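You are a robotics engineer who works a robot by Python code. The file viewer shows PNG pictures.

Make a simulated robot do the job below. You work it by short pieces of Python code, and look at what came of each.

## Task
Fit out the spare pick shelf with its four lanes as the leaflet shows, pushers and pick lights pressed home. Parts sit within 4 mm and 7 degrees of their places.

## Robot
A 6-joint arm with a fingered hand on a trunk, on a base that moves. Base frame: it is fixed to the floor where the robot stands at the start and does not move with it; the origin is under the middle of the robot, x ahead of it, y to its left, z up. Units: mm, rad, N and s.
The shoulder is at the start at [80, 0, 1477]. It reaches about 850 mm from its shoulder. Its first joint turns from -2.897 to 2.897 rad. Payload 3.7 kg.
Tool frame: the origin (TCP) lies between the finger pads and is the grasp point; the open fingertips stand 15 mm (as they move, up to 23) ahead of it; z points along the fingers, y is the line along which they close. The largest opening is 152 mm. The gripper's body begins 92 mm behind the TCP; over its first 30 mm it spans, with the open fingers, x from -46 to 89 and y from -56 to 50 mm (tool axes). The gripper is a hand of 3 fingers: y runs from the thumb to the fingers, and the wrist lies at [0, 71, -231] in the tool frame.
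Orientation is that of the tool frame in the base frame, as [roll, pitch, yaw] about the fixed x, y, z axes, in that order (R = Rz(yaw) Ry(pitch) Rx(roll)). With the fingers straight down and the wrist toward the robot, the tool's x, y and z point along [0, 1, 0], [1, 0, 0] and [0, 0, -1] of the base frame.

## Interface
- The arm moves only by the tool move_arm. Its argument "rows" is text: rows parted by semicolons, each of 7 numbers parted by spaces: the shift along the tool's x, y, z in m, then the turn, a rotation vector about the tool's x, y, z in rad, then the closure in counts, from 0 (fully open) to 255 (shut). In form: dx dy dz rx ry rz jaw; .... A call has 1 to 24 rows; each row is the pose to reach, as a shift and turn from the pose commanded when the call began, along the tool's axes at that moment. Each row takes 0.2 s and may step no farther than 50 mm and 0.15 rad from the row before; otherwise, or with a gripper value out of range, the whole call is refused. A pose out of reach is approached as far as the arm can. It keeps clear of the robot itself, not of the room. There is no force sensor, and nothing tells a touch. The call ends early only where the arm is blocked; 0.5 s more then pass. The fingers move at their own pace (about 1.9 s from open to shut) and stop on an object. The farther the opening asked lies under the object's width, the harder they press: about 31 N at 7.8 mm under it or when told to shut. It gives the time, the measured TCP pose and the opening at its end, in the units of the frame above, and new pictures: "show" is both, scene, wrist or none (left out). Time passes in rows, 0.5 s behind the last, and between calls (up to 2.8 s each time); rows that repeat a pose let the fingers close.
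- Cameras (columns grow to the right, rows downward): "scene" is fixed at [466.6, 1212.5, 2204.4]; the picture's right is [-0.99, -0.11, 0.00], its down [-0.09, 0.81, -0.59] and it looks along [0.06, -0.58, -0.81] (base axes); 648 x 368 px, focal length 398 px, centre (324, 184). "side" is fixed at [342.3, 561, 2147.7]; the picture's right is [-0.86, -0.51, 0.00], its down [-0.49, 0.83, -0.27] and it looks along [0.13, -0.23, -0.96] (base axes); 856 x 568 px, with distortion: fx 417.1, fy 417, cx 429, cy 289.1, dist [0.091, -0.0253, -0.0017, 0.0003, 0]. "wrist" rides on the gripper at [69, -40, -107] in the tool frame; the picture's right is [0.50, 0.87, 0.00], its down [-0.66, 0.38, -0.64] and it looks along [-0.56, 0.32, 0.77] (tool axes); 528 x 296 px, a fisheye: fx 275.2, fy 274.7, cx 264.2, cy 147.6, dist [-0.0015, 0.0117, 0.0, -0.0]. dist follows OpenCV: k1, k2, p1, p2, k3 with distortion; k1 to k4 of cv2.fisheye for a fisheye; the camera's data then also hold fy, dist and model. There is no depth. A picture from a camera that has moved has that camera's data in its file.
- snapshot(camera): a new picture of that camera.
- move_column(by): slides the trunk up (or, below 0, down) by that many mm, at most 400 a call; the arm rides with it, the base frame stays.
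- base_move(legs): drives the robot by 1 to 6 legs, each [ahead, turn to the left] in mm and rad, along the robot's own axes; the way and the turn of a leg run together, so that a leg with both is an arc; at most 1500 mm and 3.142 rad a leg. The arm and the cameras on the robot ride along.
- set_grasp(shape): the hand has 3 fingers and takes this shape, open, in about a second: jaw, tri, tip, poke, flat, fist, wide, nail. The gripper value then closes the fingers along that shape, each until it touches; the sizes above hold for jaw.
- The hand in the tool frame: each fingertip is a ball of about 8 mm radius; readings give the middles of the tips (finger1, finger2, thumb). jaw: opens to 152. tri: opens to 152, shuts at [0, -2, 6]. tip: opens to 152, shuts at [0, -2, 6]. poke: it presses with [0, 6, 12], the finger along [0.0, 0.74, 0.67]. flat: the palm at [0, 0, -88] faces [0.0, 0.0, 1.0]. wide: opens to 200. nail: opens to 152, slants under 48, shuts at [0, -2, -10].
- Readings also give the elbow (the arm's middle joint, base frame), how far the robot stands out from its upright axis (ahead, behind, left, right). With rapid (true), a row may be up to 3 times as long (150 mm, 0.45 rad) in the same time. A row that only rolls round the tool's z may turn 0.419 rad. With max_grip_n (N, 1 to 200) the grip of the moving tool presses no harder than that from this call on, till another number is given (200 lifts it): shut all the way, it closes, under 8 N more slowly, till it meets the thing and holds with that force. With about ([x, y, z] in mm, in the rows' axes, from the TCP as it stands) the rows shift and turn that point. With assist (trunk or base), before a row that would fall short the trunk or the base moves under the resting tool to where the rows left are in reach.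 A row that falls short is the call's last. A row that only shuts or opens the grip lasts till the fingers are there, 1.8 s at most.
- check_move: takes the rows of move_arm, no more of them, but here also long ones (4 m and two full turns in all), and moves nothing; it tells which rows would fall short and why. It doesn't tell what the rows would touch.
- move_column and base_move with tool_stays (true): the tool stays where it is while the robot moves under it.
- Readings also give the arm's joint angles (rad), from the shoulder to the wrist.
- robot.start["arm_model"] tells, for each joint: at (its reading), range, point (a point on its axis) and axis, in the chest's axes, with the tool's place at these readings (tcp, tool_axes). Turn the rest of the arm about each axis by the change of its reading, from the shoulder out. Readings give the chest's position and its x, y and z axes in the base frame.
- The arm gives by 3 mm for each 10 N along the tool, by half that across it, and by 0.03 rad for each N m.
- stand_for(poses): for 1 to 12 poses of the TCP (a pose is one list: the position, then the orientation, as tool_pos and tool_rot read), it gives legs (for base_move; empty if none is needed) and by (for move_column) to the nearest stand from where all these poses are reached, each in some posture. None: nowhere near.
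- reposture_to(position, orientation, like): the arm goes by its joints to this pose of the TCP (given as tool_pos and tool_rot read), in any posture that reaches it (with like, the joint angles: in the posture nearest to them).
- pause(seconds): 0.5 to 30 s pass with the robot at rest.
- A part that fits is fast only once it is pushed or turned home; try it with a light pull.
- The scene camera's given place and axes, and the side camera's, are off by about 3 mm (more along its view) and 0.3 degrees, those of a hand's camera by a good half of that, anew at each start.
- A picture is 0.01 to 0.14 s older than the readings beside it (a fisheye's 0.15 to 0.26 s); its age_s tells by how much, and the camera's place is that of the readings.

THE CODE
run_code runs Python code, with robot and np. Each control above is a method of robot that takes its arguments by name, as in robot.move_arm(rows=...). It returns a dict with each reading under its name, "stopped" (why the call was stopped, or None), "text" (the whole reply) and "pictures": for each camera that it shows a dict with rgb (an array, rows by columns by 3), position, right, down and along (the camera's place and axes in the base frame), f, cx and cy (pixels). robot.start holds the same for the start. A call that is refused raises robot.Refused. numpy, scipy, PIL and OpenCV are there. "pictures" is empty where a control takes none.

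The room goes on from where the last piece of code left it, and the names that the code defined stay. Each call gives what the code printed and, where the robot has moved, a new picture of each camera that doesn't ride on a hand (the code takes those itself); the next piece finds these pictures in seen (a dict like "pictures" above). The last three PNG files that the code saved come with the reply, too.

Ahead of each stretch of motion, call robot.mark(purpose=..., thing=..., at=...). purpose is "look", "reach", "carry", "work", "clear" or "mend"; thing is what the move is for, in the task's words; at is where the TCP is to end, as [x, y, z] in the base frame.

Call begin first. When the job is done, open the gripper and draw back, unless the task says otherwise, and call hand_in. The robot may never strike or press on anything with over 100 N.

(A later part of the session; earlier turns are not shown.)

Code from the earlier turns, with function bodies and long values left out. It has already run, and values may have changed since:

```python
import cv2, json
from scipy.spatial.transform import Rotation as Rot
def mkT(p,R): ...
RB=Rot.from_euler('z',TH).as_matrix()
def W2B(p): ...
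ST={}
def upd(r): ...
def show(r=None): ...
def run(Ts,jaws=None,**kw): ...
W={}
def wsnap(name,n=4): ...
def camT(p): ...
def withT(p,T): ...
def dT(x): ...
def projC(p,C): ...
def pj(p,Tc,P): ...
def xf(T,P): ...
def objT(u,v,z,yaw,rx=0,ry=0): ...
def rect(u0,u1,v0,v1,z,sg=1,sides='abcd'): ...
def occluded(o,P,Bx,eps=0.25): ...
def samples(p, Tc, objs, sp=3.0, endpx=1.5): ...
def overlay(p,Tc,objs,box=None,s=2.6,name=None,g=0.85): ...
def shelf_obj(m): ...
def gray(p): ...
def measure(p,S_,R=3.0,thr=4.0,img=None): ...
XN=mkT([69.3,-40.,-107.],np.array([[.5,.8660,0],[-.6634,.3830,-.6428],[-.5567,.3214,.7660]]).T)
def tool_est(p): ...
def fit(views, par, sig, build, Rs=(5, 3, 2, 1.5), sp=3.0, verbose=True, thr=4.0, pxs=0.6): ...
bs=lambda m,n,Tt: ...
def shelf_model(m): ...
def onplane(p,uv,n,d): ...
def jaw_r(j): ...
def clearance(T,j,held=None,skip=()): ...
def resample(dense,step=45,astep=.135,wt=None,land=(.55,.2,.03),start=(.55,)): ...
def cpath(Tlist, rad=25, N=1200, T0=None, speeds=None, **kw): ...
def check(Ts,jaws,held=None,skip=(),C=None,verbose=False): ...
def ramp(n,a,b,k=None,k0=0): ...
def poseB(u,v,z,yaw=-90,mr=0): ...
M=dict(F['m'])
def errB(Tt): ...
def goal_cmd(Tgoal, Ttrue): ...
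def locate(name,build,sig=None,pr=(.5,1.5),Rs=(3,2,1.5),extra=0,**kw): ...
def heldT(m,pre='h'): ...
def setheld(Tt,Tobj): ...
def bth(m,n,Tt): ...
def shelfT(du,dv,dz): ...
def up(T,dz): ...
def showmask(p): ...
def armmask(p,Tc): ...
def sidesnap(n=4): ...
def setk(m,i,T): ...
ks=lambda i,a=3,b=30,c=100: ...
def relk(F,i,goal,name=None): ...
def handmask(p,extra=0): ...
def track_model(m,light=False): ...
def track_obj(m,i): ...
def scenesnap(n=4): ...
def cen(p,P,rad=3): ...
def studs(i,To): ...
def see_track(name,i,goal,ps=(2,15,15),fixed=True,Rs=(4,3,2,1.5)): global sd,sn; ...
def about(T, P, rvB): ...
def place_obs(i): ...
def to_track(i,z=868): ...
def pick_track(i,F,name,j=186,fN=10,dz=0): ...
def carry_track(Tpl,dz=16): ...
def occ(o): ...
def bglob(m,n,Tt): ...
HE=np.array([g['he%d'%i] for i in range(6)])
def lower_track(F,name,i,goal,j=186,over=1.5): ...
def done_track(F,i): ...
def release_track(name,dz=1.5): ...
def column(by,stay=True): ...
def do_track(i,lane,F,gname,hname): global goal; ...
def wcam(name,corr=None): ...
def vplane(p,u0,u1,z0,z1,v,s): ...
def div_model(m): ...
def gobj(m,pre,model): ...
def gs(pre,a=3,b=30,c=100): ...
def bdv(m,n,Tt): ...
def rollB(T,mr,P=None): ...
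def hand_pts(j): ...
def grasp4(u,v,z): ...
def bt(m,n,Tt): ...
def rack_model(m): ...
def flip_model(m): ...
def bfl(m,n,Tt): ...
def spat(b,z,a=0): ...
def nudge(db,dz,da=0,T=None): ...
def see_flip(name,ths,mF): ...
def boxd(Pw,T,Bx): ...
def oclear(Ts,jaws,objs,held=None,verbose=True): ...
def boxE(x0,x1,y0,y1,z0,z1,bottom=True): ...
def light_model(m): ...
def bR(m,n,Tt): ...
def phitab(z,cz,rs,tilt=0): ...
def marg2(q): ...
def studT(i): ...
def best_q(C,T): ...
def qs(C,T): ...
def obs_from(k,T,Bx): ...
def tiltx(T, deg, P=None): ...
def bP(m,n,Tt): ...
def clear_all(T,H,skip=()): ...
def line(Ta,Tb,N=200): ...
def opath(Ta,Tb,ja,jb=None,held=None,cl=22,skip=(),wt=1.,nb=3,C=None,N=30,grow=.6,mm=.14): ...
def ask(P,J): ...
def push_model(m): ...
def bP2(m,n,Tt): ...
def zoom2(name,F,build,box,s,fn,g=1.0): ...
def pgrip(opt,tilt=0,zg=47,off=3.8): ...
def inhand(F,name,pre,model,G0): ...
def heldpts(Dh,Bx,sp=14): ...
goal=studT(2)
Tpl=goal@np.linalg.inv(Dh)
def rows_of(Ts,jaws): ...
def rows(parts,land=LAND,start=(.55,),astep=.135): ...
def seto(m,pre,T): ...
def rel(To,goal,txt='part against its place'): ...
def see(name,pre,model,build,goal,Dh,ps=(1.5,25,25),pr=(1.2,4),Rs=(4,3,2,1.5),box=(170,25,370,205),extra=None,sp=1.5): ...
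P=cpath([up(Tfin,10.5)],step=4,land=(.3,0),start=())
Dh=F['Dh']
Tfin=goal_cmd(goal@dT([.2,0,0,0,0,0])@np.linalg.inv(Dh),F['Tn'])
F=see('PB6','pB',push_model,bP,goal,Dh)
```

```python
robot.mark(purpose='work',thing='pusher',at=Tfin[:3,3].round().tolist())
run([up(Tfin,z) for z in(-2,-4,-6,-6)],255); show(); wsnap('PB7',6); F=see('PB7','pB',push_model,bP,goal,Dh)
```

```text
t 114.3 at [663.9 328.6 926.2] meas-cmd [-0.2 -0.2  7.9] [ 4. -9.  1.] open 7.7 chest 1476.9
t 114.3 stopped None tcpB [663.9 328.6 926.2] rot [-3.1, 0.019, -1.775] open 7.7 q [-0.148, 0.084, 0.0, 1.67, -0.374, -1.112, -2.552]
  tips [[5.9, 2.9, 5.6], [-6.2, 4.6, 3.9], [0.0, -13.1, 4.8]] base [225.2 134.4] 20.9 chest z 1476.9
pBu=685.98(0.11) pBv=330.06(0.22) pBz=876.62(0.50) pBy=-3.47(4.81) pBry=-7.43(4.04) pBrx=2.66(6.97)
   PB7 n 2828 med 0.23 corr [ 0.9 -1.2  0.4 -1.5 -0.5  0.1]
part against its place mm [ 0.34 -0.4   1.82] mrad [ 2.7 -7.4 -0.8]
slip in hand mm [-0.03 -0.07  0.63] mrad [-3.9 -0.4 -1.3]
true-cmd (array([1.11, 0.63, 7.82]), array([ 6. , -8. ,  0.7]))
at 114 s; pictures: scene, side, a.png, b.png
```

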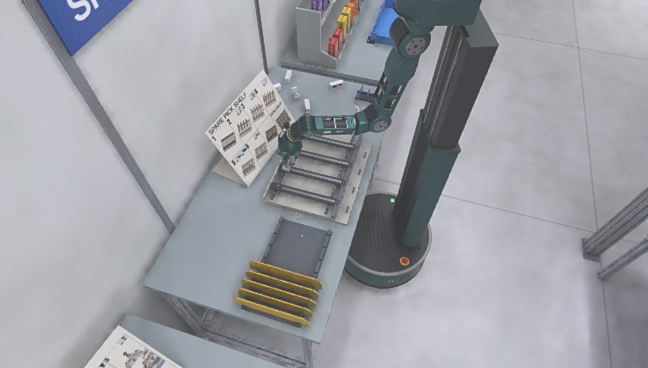

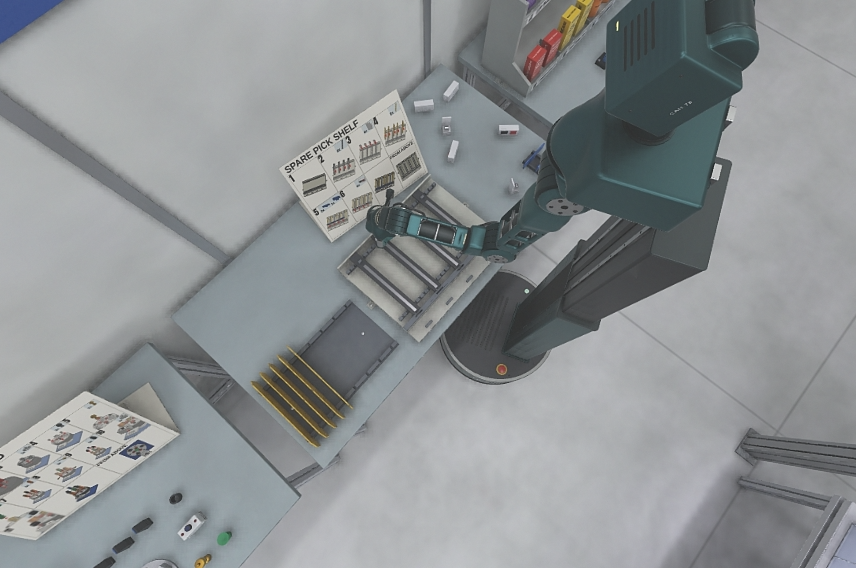

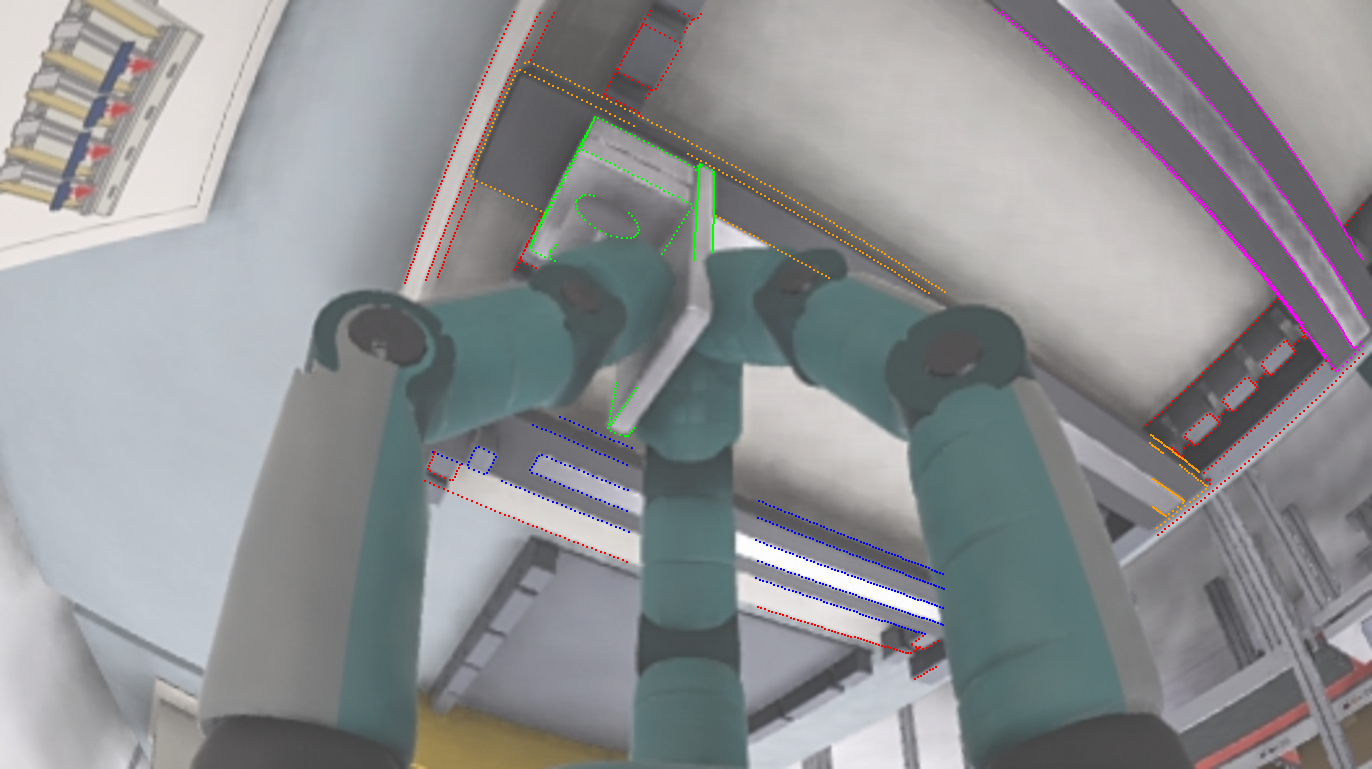

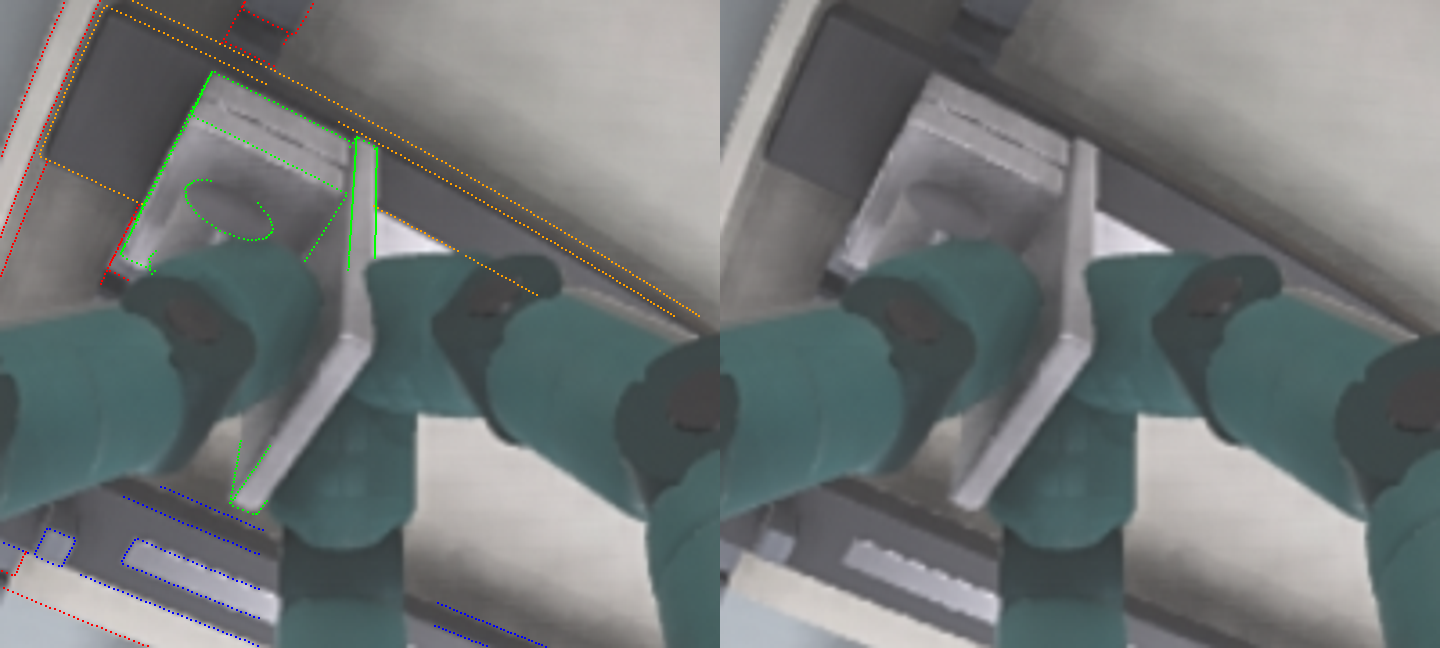

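```python
run([up(Tfin,z) for z in(-1,3,6,6)],255); show(); wsnap('PB8',6)
F8=see('PB8','pB',push_model,bP,goal,Dh,extra={'k2z':3,'k2ry':20,'k2rx':30,'k2v':1,'k2u':1})
rel(gobj(F8['m'],'pB',push_model)[0],track_obj(F8['m'],2)[0]@mkT([M['tu'],0,0],np.eye(3)),'against the stud');
```

```text
t 115.6 at [664.1 327.  930.3] meas-cmd [-0.1 -1.8  0. ] [ 2. -2.  1.] open 7.5 chest 1477.3
t 115.6 stopped None tcpB [664.1 327.  930.3] rot [-3.107, 0.017, -1.775] open 7.5 q [-0.148, 0.084, 0.0, 1.691, -0.367, -1.136, -2.562]
  tips [[5.9, 2.9, 5.6], [-6.2, 4.6, 3.9], [0.0, -13.1, 4.8]] base [225.3 134.4] 20.9 chest z 1477.3
pBu=686.26(0.11) pBv=329.63(0.22) pBz=881.93(0.49) pBy=2.36(4.70) pBry=-7.41(4.06) pBrx=-1.10(7.13) k2z=877.59(0.38) k2ry=-21.22(2.54) k2rx=-15.05(17.02) k2v=330.85(0.21) k2u=581.89(0.16)
   PB8 n 2802 med 0.21 corr [-0.8 -0.9  0.3  0.6  0.8  0.2]
part against its place mm [ 0.63 -0.84  7.13] mrad [-1.1 -7.4  5. ]
slip in hand mm [ 0.57 -0.46  1.97] mrad [-4.4 -7.   4.5]
true-cmd (array([ 1.13,  0.75, -0.06]), array([ 2.8, -1.3,  0.7]))
against the stud mm [ 0.27 -0.98  2.11] mrad [14.  13.8  5.1]
at 116 s; pictures: scene, side, a.png, b.png
```

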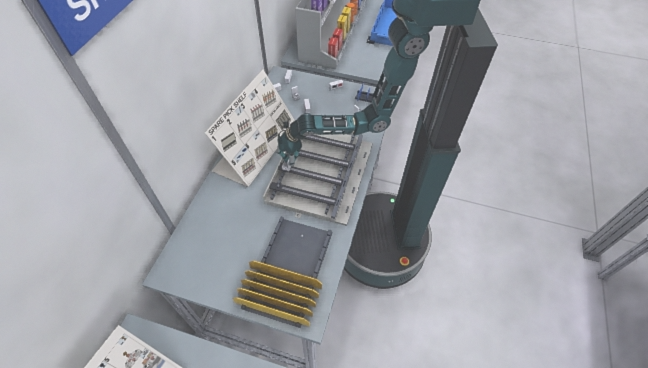

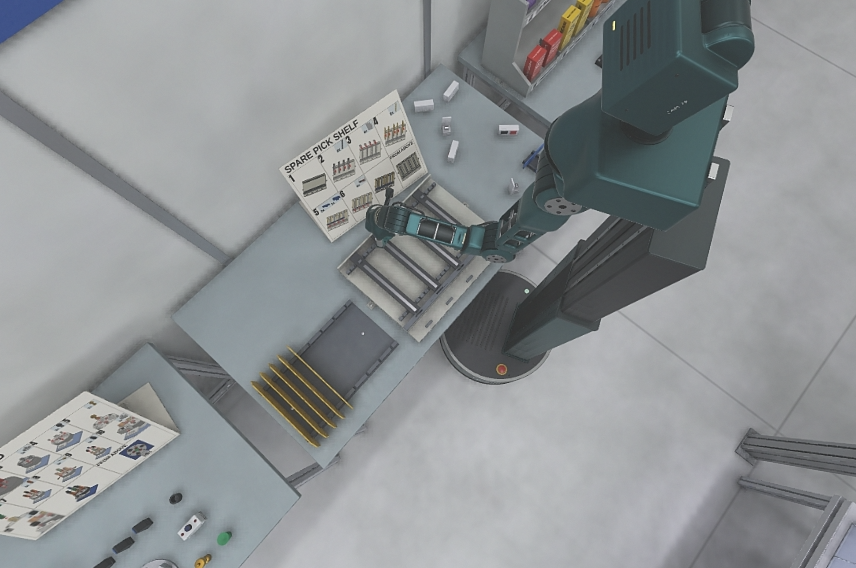

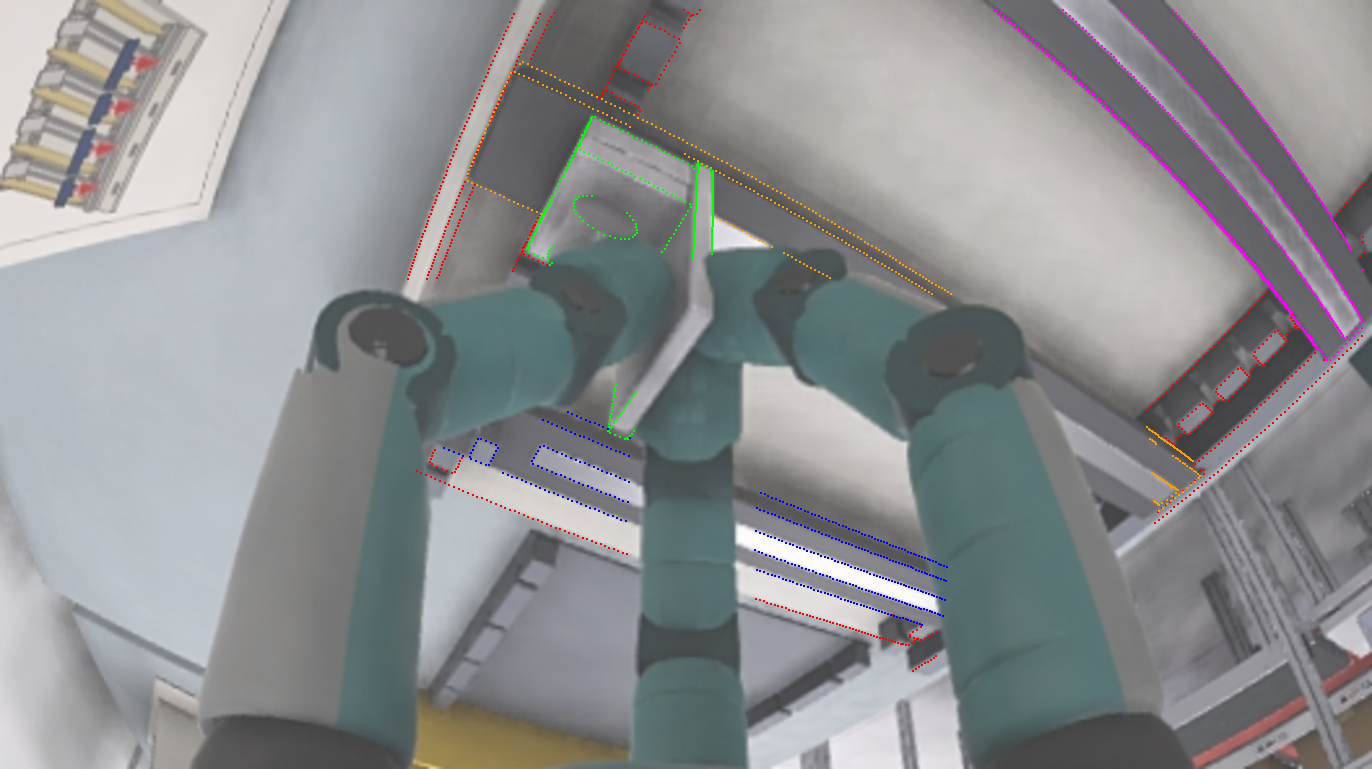

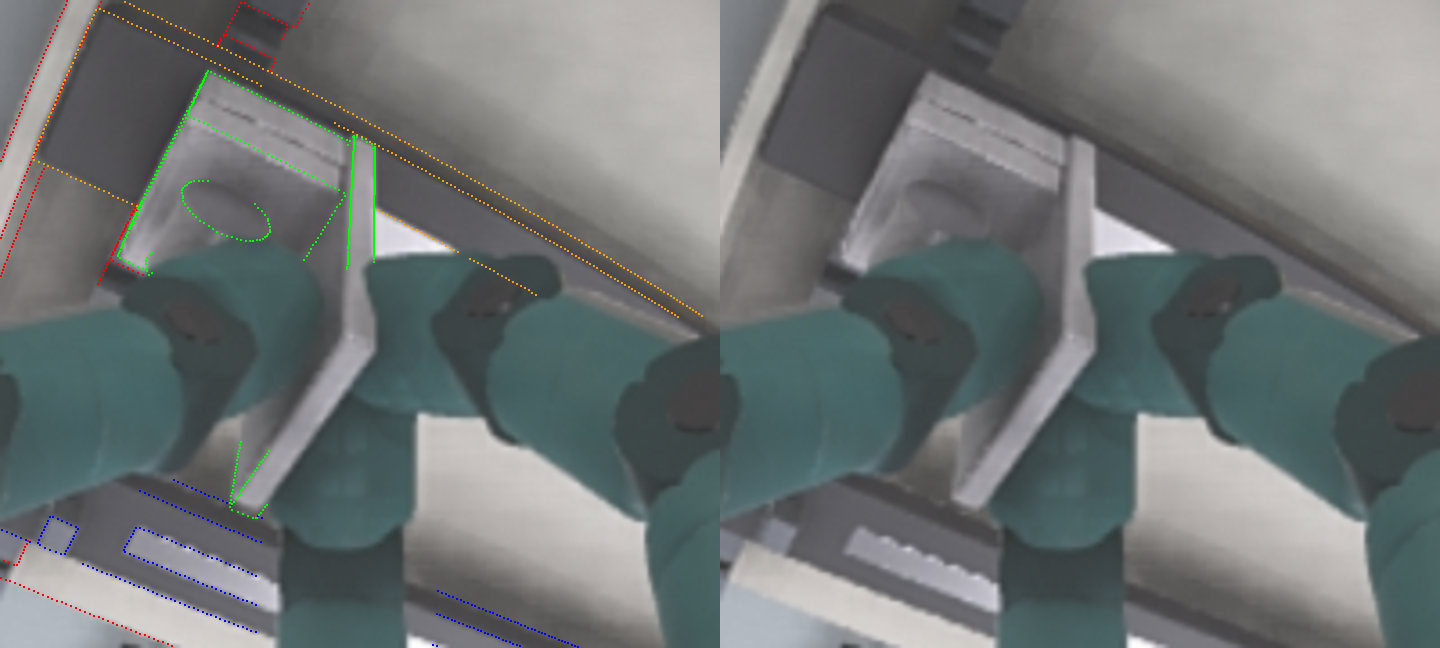

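```python
run([up(Tfin,z) for z in(3,0,-4,-8,-10,-10)],255); show(); wsnap('PB9',6)
F9=see('PB9','pB',push_model,bP,goal,Dh,extra={'k2z':3,'k2ry':20,'k2rx':30,'k2v':1,'k2u':1})
rel(gobj(F9['m'],'pB',push_model)[0],track_obj(F9['m'],2)[0]@mkT([M['tu'],0,0],np.eye(3)),'against the stud');
print([round(float(x['Tn'][2,3]),2) for x in(F,F8,F9)])
```

```text
t 116.9 at [664.1 328.9 925.4] meas-cmd [-0.1  0.1 11.1] [  8. -14.   1.] open 7.9 chest 1477.4
t 116.9 stopped None tcpB [664.1 328.9 925.4] rot [-3.096, 0.023, -1.775] open 7.9 q [-0.148, 0.086, 0.0, 1.662, -0.375, -1.101, -2.548]
  tips [[5.9, 2.7, 4.5], [-5.8, 4.5, 3.5], [1.0, -12.2, 5.6]] base [225.2 134.4] 20.9 chest z 1477.4
pBu=686.01(0.11) pBv=329.99(0.24) pBz=877.03(0.51) pBy=-4.59(4.71) pBry=0.22(4.06) pBrx=-0.67(7.54) k2z=875.69(0.38) k2ry=-4.54(2.50) k2rx=-12.24(16.77) k2v=330.72(0.20) k2u=582.34(0.16)
   PB9 n 2838 med 0.22 corr [ 0.2 -0.8 -0.1 -1.2  2.8 -0.1]
part against its place mm [ 0.37 -0.48  2.24] mrad [-0.7  0.2 -2. ]
slip in hand mm [-0.41 -0.19  1.2 ] mrad [-7.5 11.1 -2.3]
true-cmd (array([ 1.33,  0.67, 11.59]), array([  6.3, -11.8,   0.6]))
against the stud mm [-0.5  -0.47  0.87] mrad [11.6  4.8 -1.9]
[926.1, 930.21, 925.86]
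at 117 s; pictures: scene, side, a.png, b.png
```

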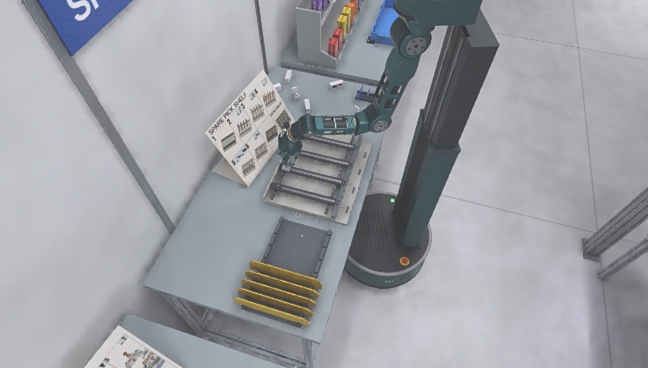

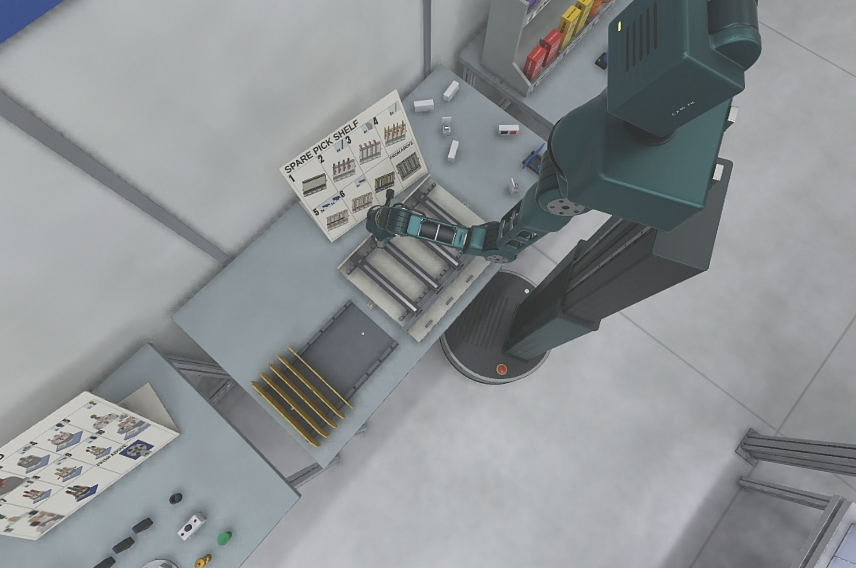

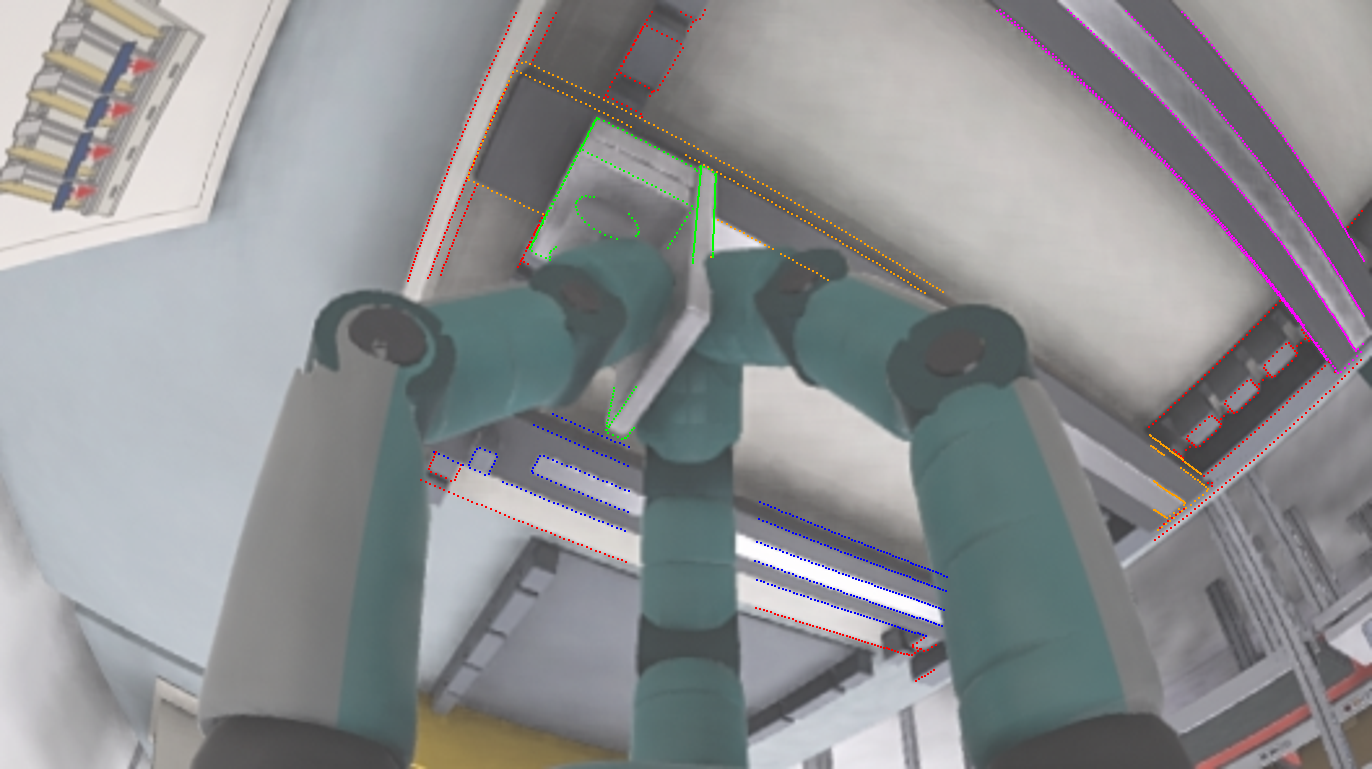

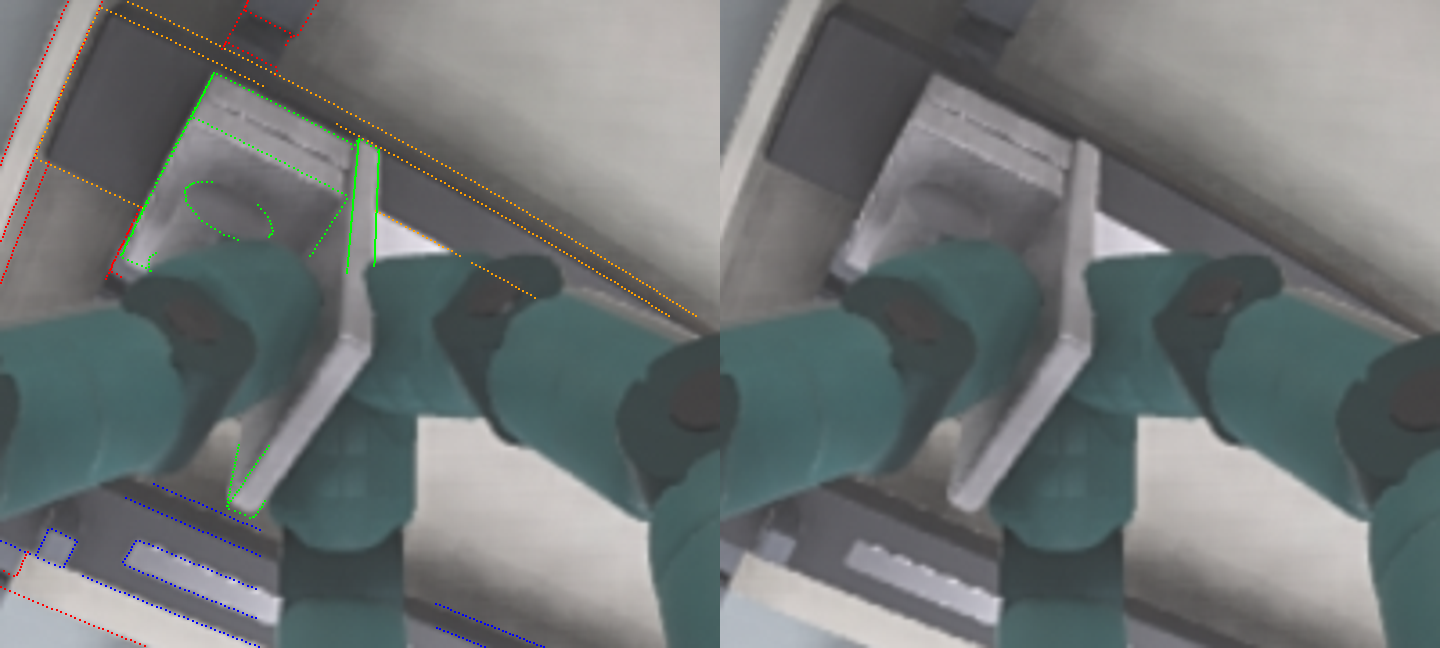

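```python
def placed(pre,model,T): 
    seto(M,pre,T); o=gobj(M,pre,model); obs_from(pre,o[0],o[2])
M['k2u']=581.7; placed('pB',push_model,studT(2))
def leave(Tn,Tpre,jrel,jpre,lift=32,jfrom=255,astep=.2,ease=True,**kw):
    # ease off, open, rise and swing to the next stand-off
    Ta=up(Tn,lift); D=opath(Ta,Tpre,jrel,jpre,**kw); P=rows([(line(Tn,Ta),22),(D,48)],astep=astep)
    J=ramp(len(P),jrel,jpre,k=max(1,len(P)-6),k0=2); head=[Tn,Tn] if ease else [Tn]
    return head+P,([jfrom,jrel] if ease else [jrel])+J
G=gobj(M,'pC',push_model)[0]@pgrip(1); Tpre=up(G,31)
P,J=leave(up(Tfin,2.3),Tpre,205,185); check(P[2:],J[2:],verbose=True); t=ask(P,J)
```

```text
0 [664.2 328.8 938.8] 205 [-0.15  0.1   1.7  -0.37 -1.16 -2.57] m 0.43 -8 pB
1 [663.2 325.2 961.1] 205 [-0.15  0.1   1.78 -0.37 -1.25 -2.59] m 0.42 11 pB
2 [649.  285.7 983.1] 203 [-0.11  0.06  1.92 -0.46 -1.41 -2.48] m 0.52 40 pB
3 [631.8 244.1 990.7] 201 [-0.04  0.01  2.01 -0.52 -1.51 -2.39] m 0.49 69 pB
4 [613.6 200.1 986.2] 199 [ 0.07 -0.05  2.07 -0.55 -1.56 -2.3 ] m 0.44 96 trk1
5 [595.4 156.2 977.3] 197 [ 0.19 -0.1   2.08 -0.58 -1.59 -2.22] m 0.42 87 trk0
6 [578.  114.  969.1] 195 [ 0.32 -0.13  2.08 -0.61 -1.61 -2.15] m 0.40 79 trk0
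7 [562.3  73.8 963.3] 193 [ 0.46 -0.14  2.06 -0.64 -1.63 -2.08] m 0.38 76 trk0
8 [548.2  34.6 959.1] 191 [ 0.59 -0.12  2.03 -0.68 -1.65 -2.01] m 0.35 93 trk0
9 [535.4  -4.3 953.7] 189 [ 0.72 -0.09  1.97 -0.71 -1.67 -1.93] m 0.33 89 front
10 [521.7 -45.6 942.1] 187 [ 0.86 -0.04  1.87 -0.73 -1.68 -1.85] m 0.33 54 pC
11 [505.7 -85.3 921. ] 185 [ 1.01  0.03  1.73 -0.72 -1.65 -1.75] m 0.36 25 pC
12 [ 496.  -103.1  908.2] 185 [ 1.08  0.06  1.64 -0.71 -1.63 -1.71] m 0.38 12 pC
13 [ 492.7 -108.3  904.3] 185 [ 1.1   0.07  1.62 -0.7  -1.62 -1.69] m 0.39 8 pC
14 [ 492.4 -108.6  904. ] 185 [ 1.11  0.07  1.62 -0.7  -1.62 -1.69] m 0.39 8 pC
15 [ 492.4 -108.6  904. ] 185 [ 1.11  0.07  1.62 -0.7  -1.62 -1.69] m 0.39 8 pC
rows 16 margin 0.33 dq 0.16 clear -8 pB@0
every row is in reach
fingertips at the last pose, as now bent (base frame): [[462.0, -194.0, 899.0], [470.0, -202.0, 900.0], [454.0, -208.0, 897.0]]
at 117 s; pictures: scene, side
```

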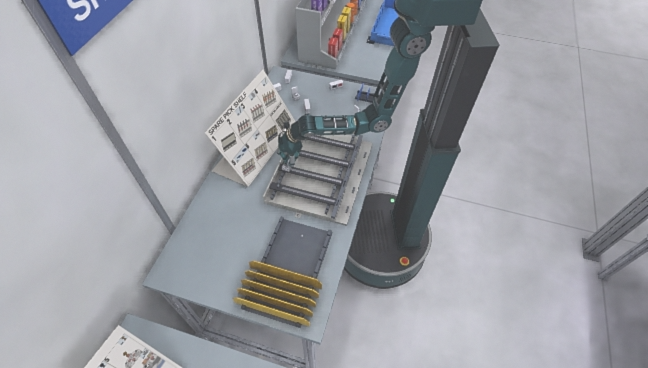

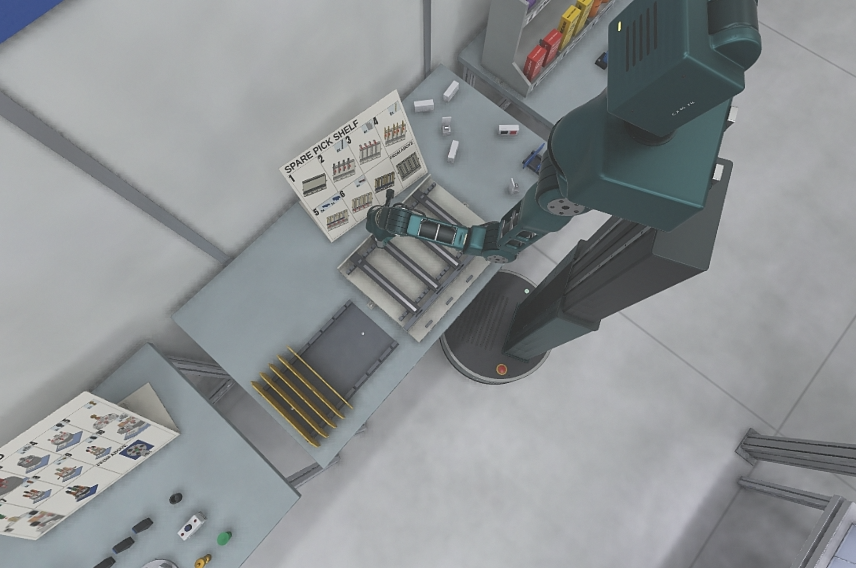

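```python
def go_leave(P,J,old,new,G,nh=2):
    robot.mark(purpose='clear',thing=old,at=P[nh+1][:3,3].round().tolist()); run(P[:nh],J[:nh])
    robot.mark(purpose='reach',thing=new,at=G[:3,3].round().tolist()); run(P[nh:],J[nh:],rapid=True); show()
def look_part(name,pre,model,build,G0,n=6,box=(170,15,370,195)):
    wsnap(name,n); F=locate(name,build,{pre+'u':2,pre+'v':2,pre+'y':50},pr=(.7,2),sp=1.5,Rs=(5,3,2,1.5)); F['Tn']=F['Tt'][name]
    overlay(W[name],F['Tc'][name],build(F['m'],name,0),name='a.png'); zoom2(name,F,build,box,3.6,'b.png'); print('true-cmd',errB(F['Tn']))
    F['G']=gobj(F['m'],pre,model)[0]@G0; rel(F['Tn'],F['G'],'hand against the grip'); return F
go_leave(P,J,'pusher','pusher',G)
F=look_part('PC1','pC',push_model,bP,pgrip(1))
```

```text
t 118.5 at [663.1 328.3 927.7] meas-cmd [-1.1 -0.5  1.1] [ 2. -2.  2.] open 30.1 chest 1476.3
t 122.0 at [ 492.5 -109.1  903.3] meas-cmd [ 0.1 -0.6 -0.7] [2. 1. 4.] open 41.6 chest 1476.3
t 122.0 stopped None tcpB [ 492.5 -109.1  903.3] rot [3.141, -0.002, 2.276] open 41.6 q [1.114, 0.066, 0.0, 1.62, -0.696, -1.614, -1.702]
  tips [[26.0, 14.7, 5.6], [-25.2, 15.2, 5.4], [0.1, -29.0, 5.6]] base [225.2 134.4] 20.8 chest z 1476.3
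pCu=482.15(0.21) pCv=-122.25(0.28) pCy=-2195.31(6.75)
   PC1 n 1312 med 0.49 corr [ 0.6 -0.7  0.   2.9  3.3  3.6]
true-cmd (array([ 0.06,  0.05, -0.48]), array([ 1.8,  4.1, -0.9]))
hand against the grip mm [ -0.33  -1.86 -30.52] mrad [ 1.   4.4 55.4]
at 122 s; pictures: scene, side, a.png, b.png
```

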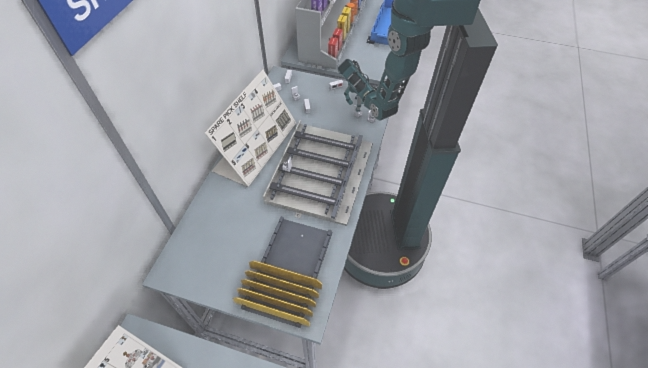

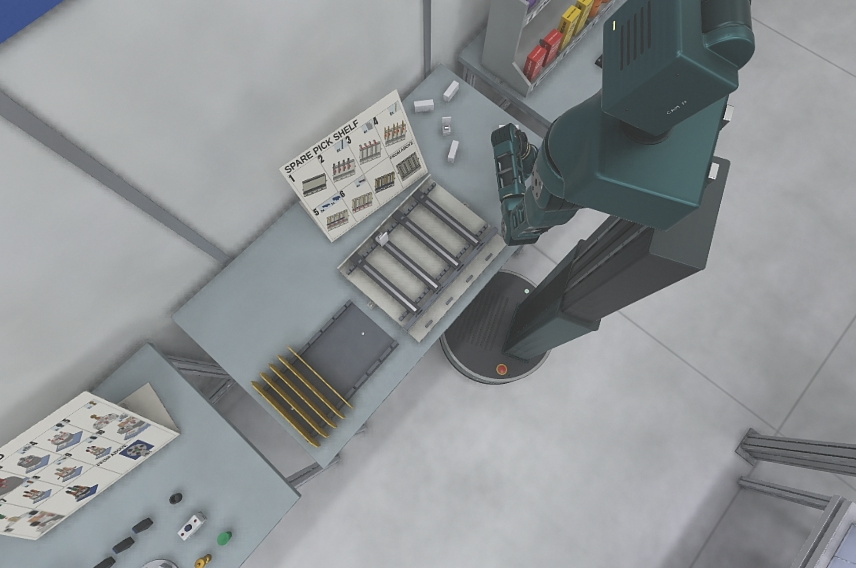

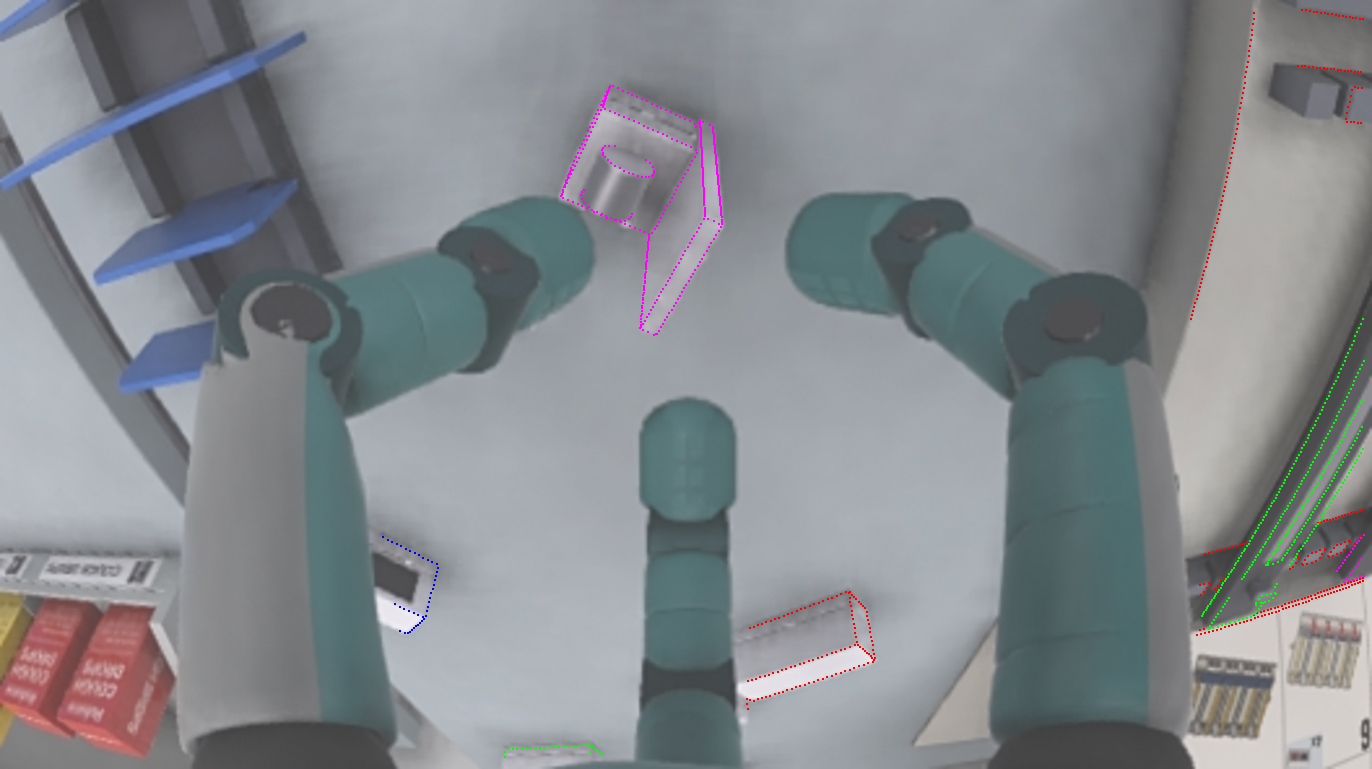

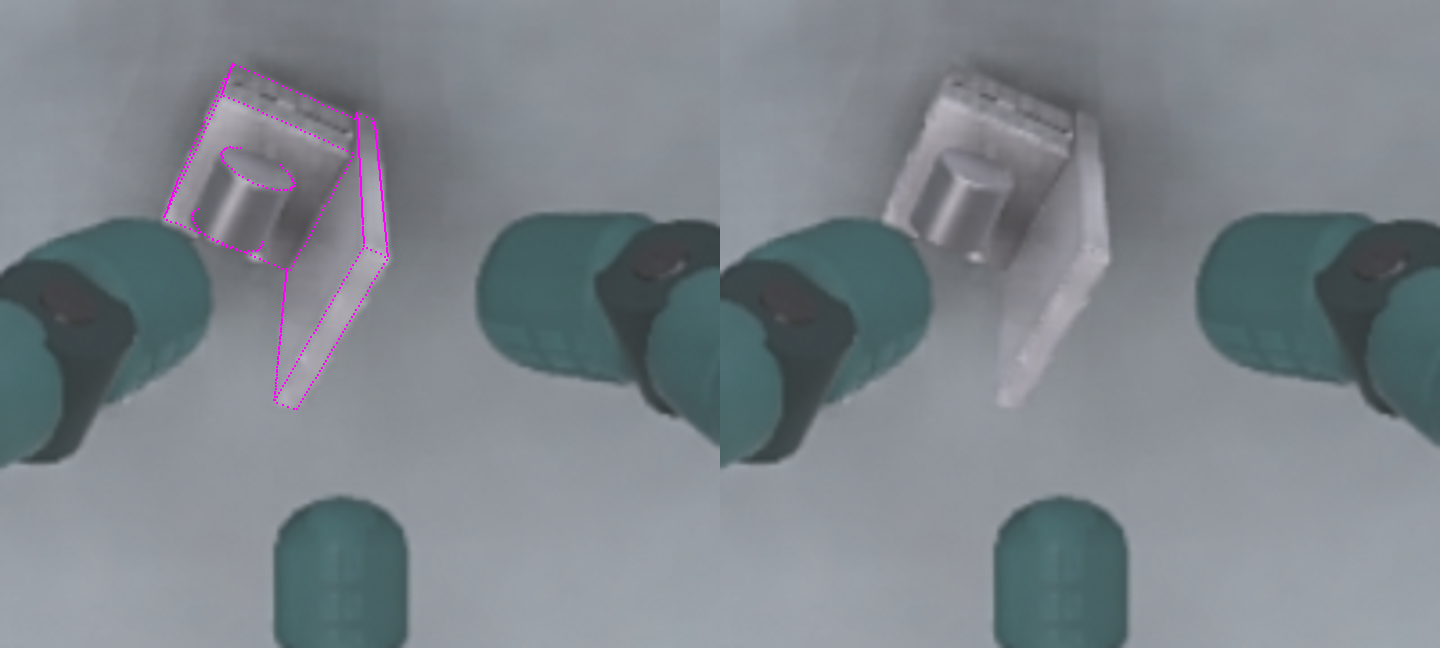

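```python
def take(F,pre,j0,j1,jg,fN,step=14,keys=('u','v','y')):
    M.update({pre+k:F['m'][pre+k] for k in keys}); Tg=goal_cmd(F['G'],F['Tn'])
    P=cpath([Tg],step=step,land=(.5,.1),start=(.6,)); J=ramp(len(P),j0,j1); print(qs(ST['C'],Tg))
    run(P+[Tg,Tg],J+[j1,jg],max_grip_n=fN); show(); return Tg
DhB=Dh.copy()
take(F,'pC',185,200,255,20); wsnap('PC2',6); M['pCrx']=0; M['pCry']=0
F=locate('PC2',bP,gs('pC',1.2,40,40),pr=(.5,1.5),sp=1.2,Rs=(5,3,2,1.5)); zoom2('PC2',F,bP,(190,35,350,185),4.5,'a.png'); Dh=inhand(F,'PC2','pC',push_model,pgrip(1))
E=DhB@pgrip(1); print('B was',E[:3,3].round(2),(Rot.from_matrix(E[:3,:3]).as_rotvec()*1000).round())
```

```text
m0.51 q4 1.52 q6 -1.49 q7 -1.67
t 124.5 at [ 494.  -106.5  872.9] meas-cmd [ 0.7  0.3 -0.6] [ 7. -2. -2.] open 7.6 chest 1476.3
t 124.5 stopped None tcpB [ 494.  -106.5  872.9] rot [3.134, 0.002, 2.326] open 7.6 q [1.11, 0.059, 0.0, 1.515, -0.686, -1.496, -1.665]
  tips [[11.0, 6.3, 5.1], [-9.1, 4.8, 6.3], [0.3, -12.4, 5.9]] base [225.2 134.4] 20.9 chest z 1476.3
pCu=481.53(0.34) pCv=-119.50(0.29) pCz=822.74(0.50) pCy=-2220.75(5.27) pCry=7.43(4.05) pCrx=-12.45(6.11)
   PC2 n 1373 med 0.40 corr [ 0.4 -0.2 -0.3  1.1  1.9 -0.5]
in hand: shift [ 1.41 -0.15 -2.51] turn [-0. 14. 25.]
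B was [-0.5  -1.44 -2.69] [-33.  14. -12.]
at 124 s; pictures: scene, side, a.png
```

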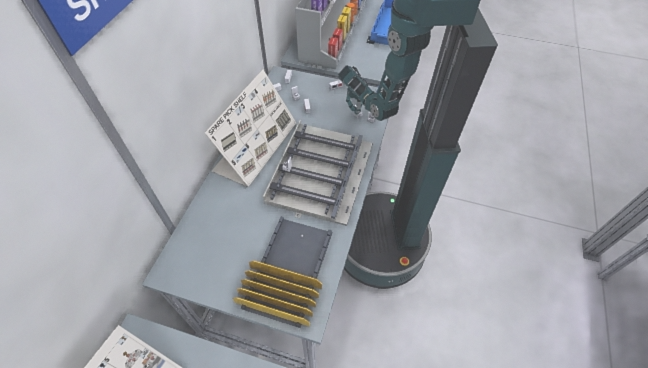

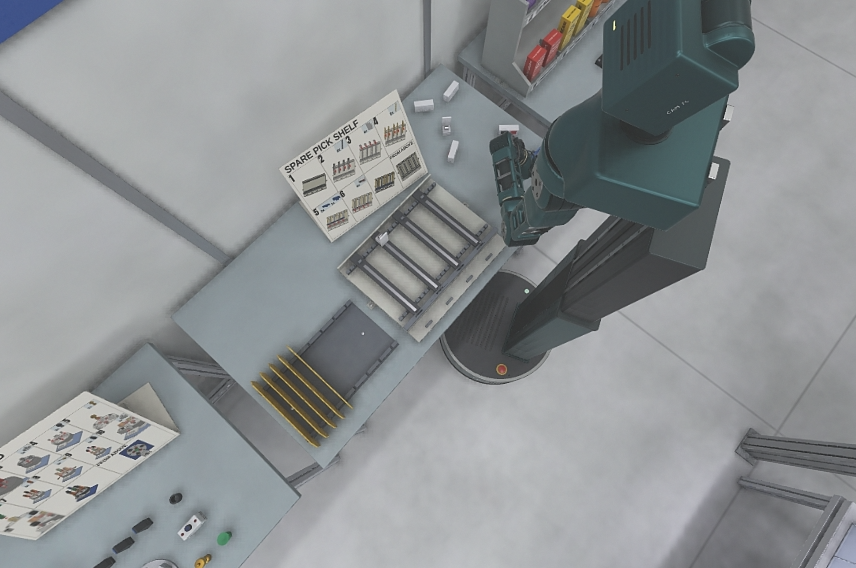

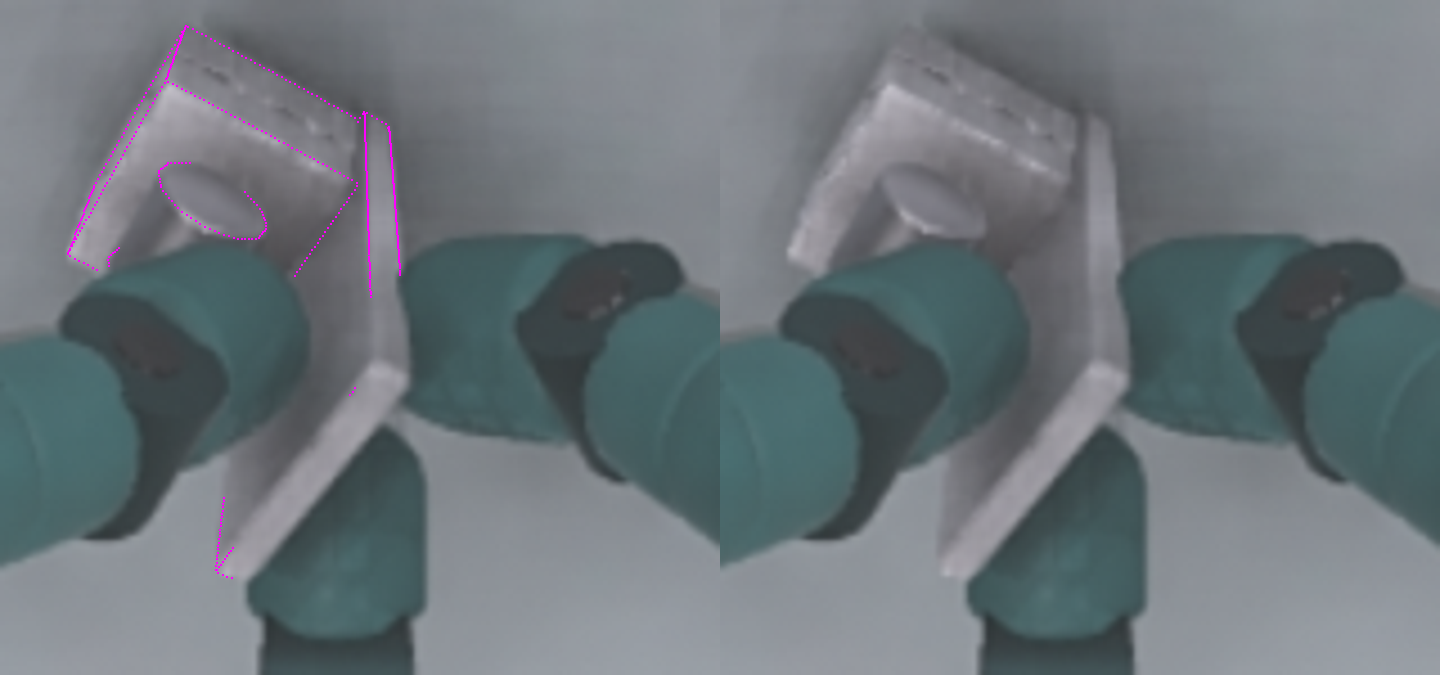

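```python
def unmask(p,Tt,To,boxes,d=3):
    Tc=Tt@XN@dT(HE); m=np.zeros((296,528),np.uint8)
    for b in boxes:
        c=np.array([[b[i][0],b[j][1],b[l][2]] for i in(0,1) for j in(0,1) for l in(0,1)],float); c=np.r_[c,(c[:,None]+c[None]).reshape(-1,3)/2]
        cv2.fillConvexPoly(m,cv2.convexHull(pj(p,Tc,xf(To,c)).round().astype(np.int32)),1)
    return handmask(p)&~(cv2.dilate(m,np.ones((2*d+1,2*d+1),np.uint8))>0)
UM={}
UM[push_model]=lambda m:[[(m['px0'],-m['pD']/2,59),(m['px0']+m['pT'],m['pD']/2,m['pZ'])]]
def see(name,pre,model,build,goal,Dh,ps=(1.5,25,25),pr=(1.2,4),Rs=(4,3,2,1.5),box=(170,25,370,205),extra=None,sp=1.5,pics=True,V=()):
    p=W[name]; p['mask']=handmask(p); m=dict(M); seto(m,pre,tool_est(p)@Dh)
    F=fit([(name,p,pr)],m,{'yaw':.01},lambda m,n,Tt:[o for o in build(m,n,Tt) if not np.allclose(o[0],gobj(m,pre,model)[0])],Rs=(5,3,2),thr=3,verbose=False)
    seto(m,pre,F['Tt'][name]@Dh); s_=gs(pre,*ps); s_.update(extra or {})
    if model in UM: p['mask']=unmask(p,F['Tt'][name],F['Tt'][name]@Dh,UM[model](m))
    F=fit([(name,p,pr,F['corr'][name])]+list(V),m,s_,build,Rs=Rs,thr=2.5,sp=sp); To=gobj(F['m'],pre,model)[0]
    F['rel']=rel(To,goal); F['Dh']=np.linalg.inv(F['Tt'][name])@To; rel(F['Dh'],Dh,'slip in hand'); print('true-cmd',errB(F['Tt'][name])); F['Tn']=F['Tt'][name]; F['To']=To
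    if pics: overlay(p,F['Tc'][name],build(F['m'],name,0),name='a.png',g=.85); zoom2(name,F,build,box,3.6,'b.png')
    return F
Fx=see('PB7','pB',push_model,bP,studT(2),DhB,ps=(3,25,25),pics=False)
Fx=see('PB6','pB',push_model,bP,studT(2),DhB,ps=(3,25,25),pics=False)
F=see('PC2','pC',push_model,bP,gobj(M,'pC',push_model)[0],Dh,ps=(3,25,25),pr=(.5,1.5))
```

```text
pBu=685.87(0.11) pBv=330.05(0.22) pBz=877.06(0.45) pBy=-1.30(4.38) pBry=-4.05(3.11) pBrx=18.38(4.04)
   PB7 n 2920 med 0.23 corr [ 1.  -1.1  0.5 -1.2 -0.6  0.3]
part against its place mm [-0.01 -0.41  2.27] mrad [18.4 -4.   1.4]
slip in hand mm [-0.04 -0.04  1.08] mrad [11.7  3.3  1.1]
true-cmd (array([171.97, 436.24,  52.61]), array([ -36.5,  -41. , 2179.2]))
pBu=685.88(0.10) pBv=330.13(0.23) pBz=877.24(0.47) pBy=1.51(4.27) pBry=-2.65(3.23) pBrx=17.14(4.34)
   PB6 n 2921 med 0.23 corr [ 0.3 -0.7 -0.1 -0.2  0.   0.1]
part against its place mm [ 0.   -0.34  2.44] mrad [17.1 -2.6  4.2]
slip in hand mm [0.06 0.01 0.73] mrad [12.8 -0.1  3.3]
true-cmd (array([172.11, 436.36,  53.23]), array([ -32.6,  -35.7, 2179.9]))
pCu=481.20(0.37) pCv=-119.34(0.30) pCz=824.00(0.53) pCy=-2217.24(5.16) pCry=14.00(3.61) pCrx=2.82(3.88)
   PC2 n 1215 med 0.35 corr [ 0.5 -0.2 -0.4  1.3  1.8 -0.3]
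part against its place mm [-1.8  -2.47  4.  ] mrad [  3.   14.  -21.9]
slip in hand mm [ 0.07 -0.22  1.14] mrad [15.2  6.8  3.7]
true-cmd (array([ 1.25,  1.2 , -0.  ]), array([ 6.4, -1.1, -1. ]))
at 124 s; pictures: a.png, b.png
```

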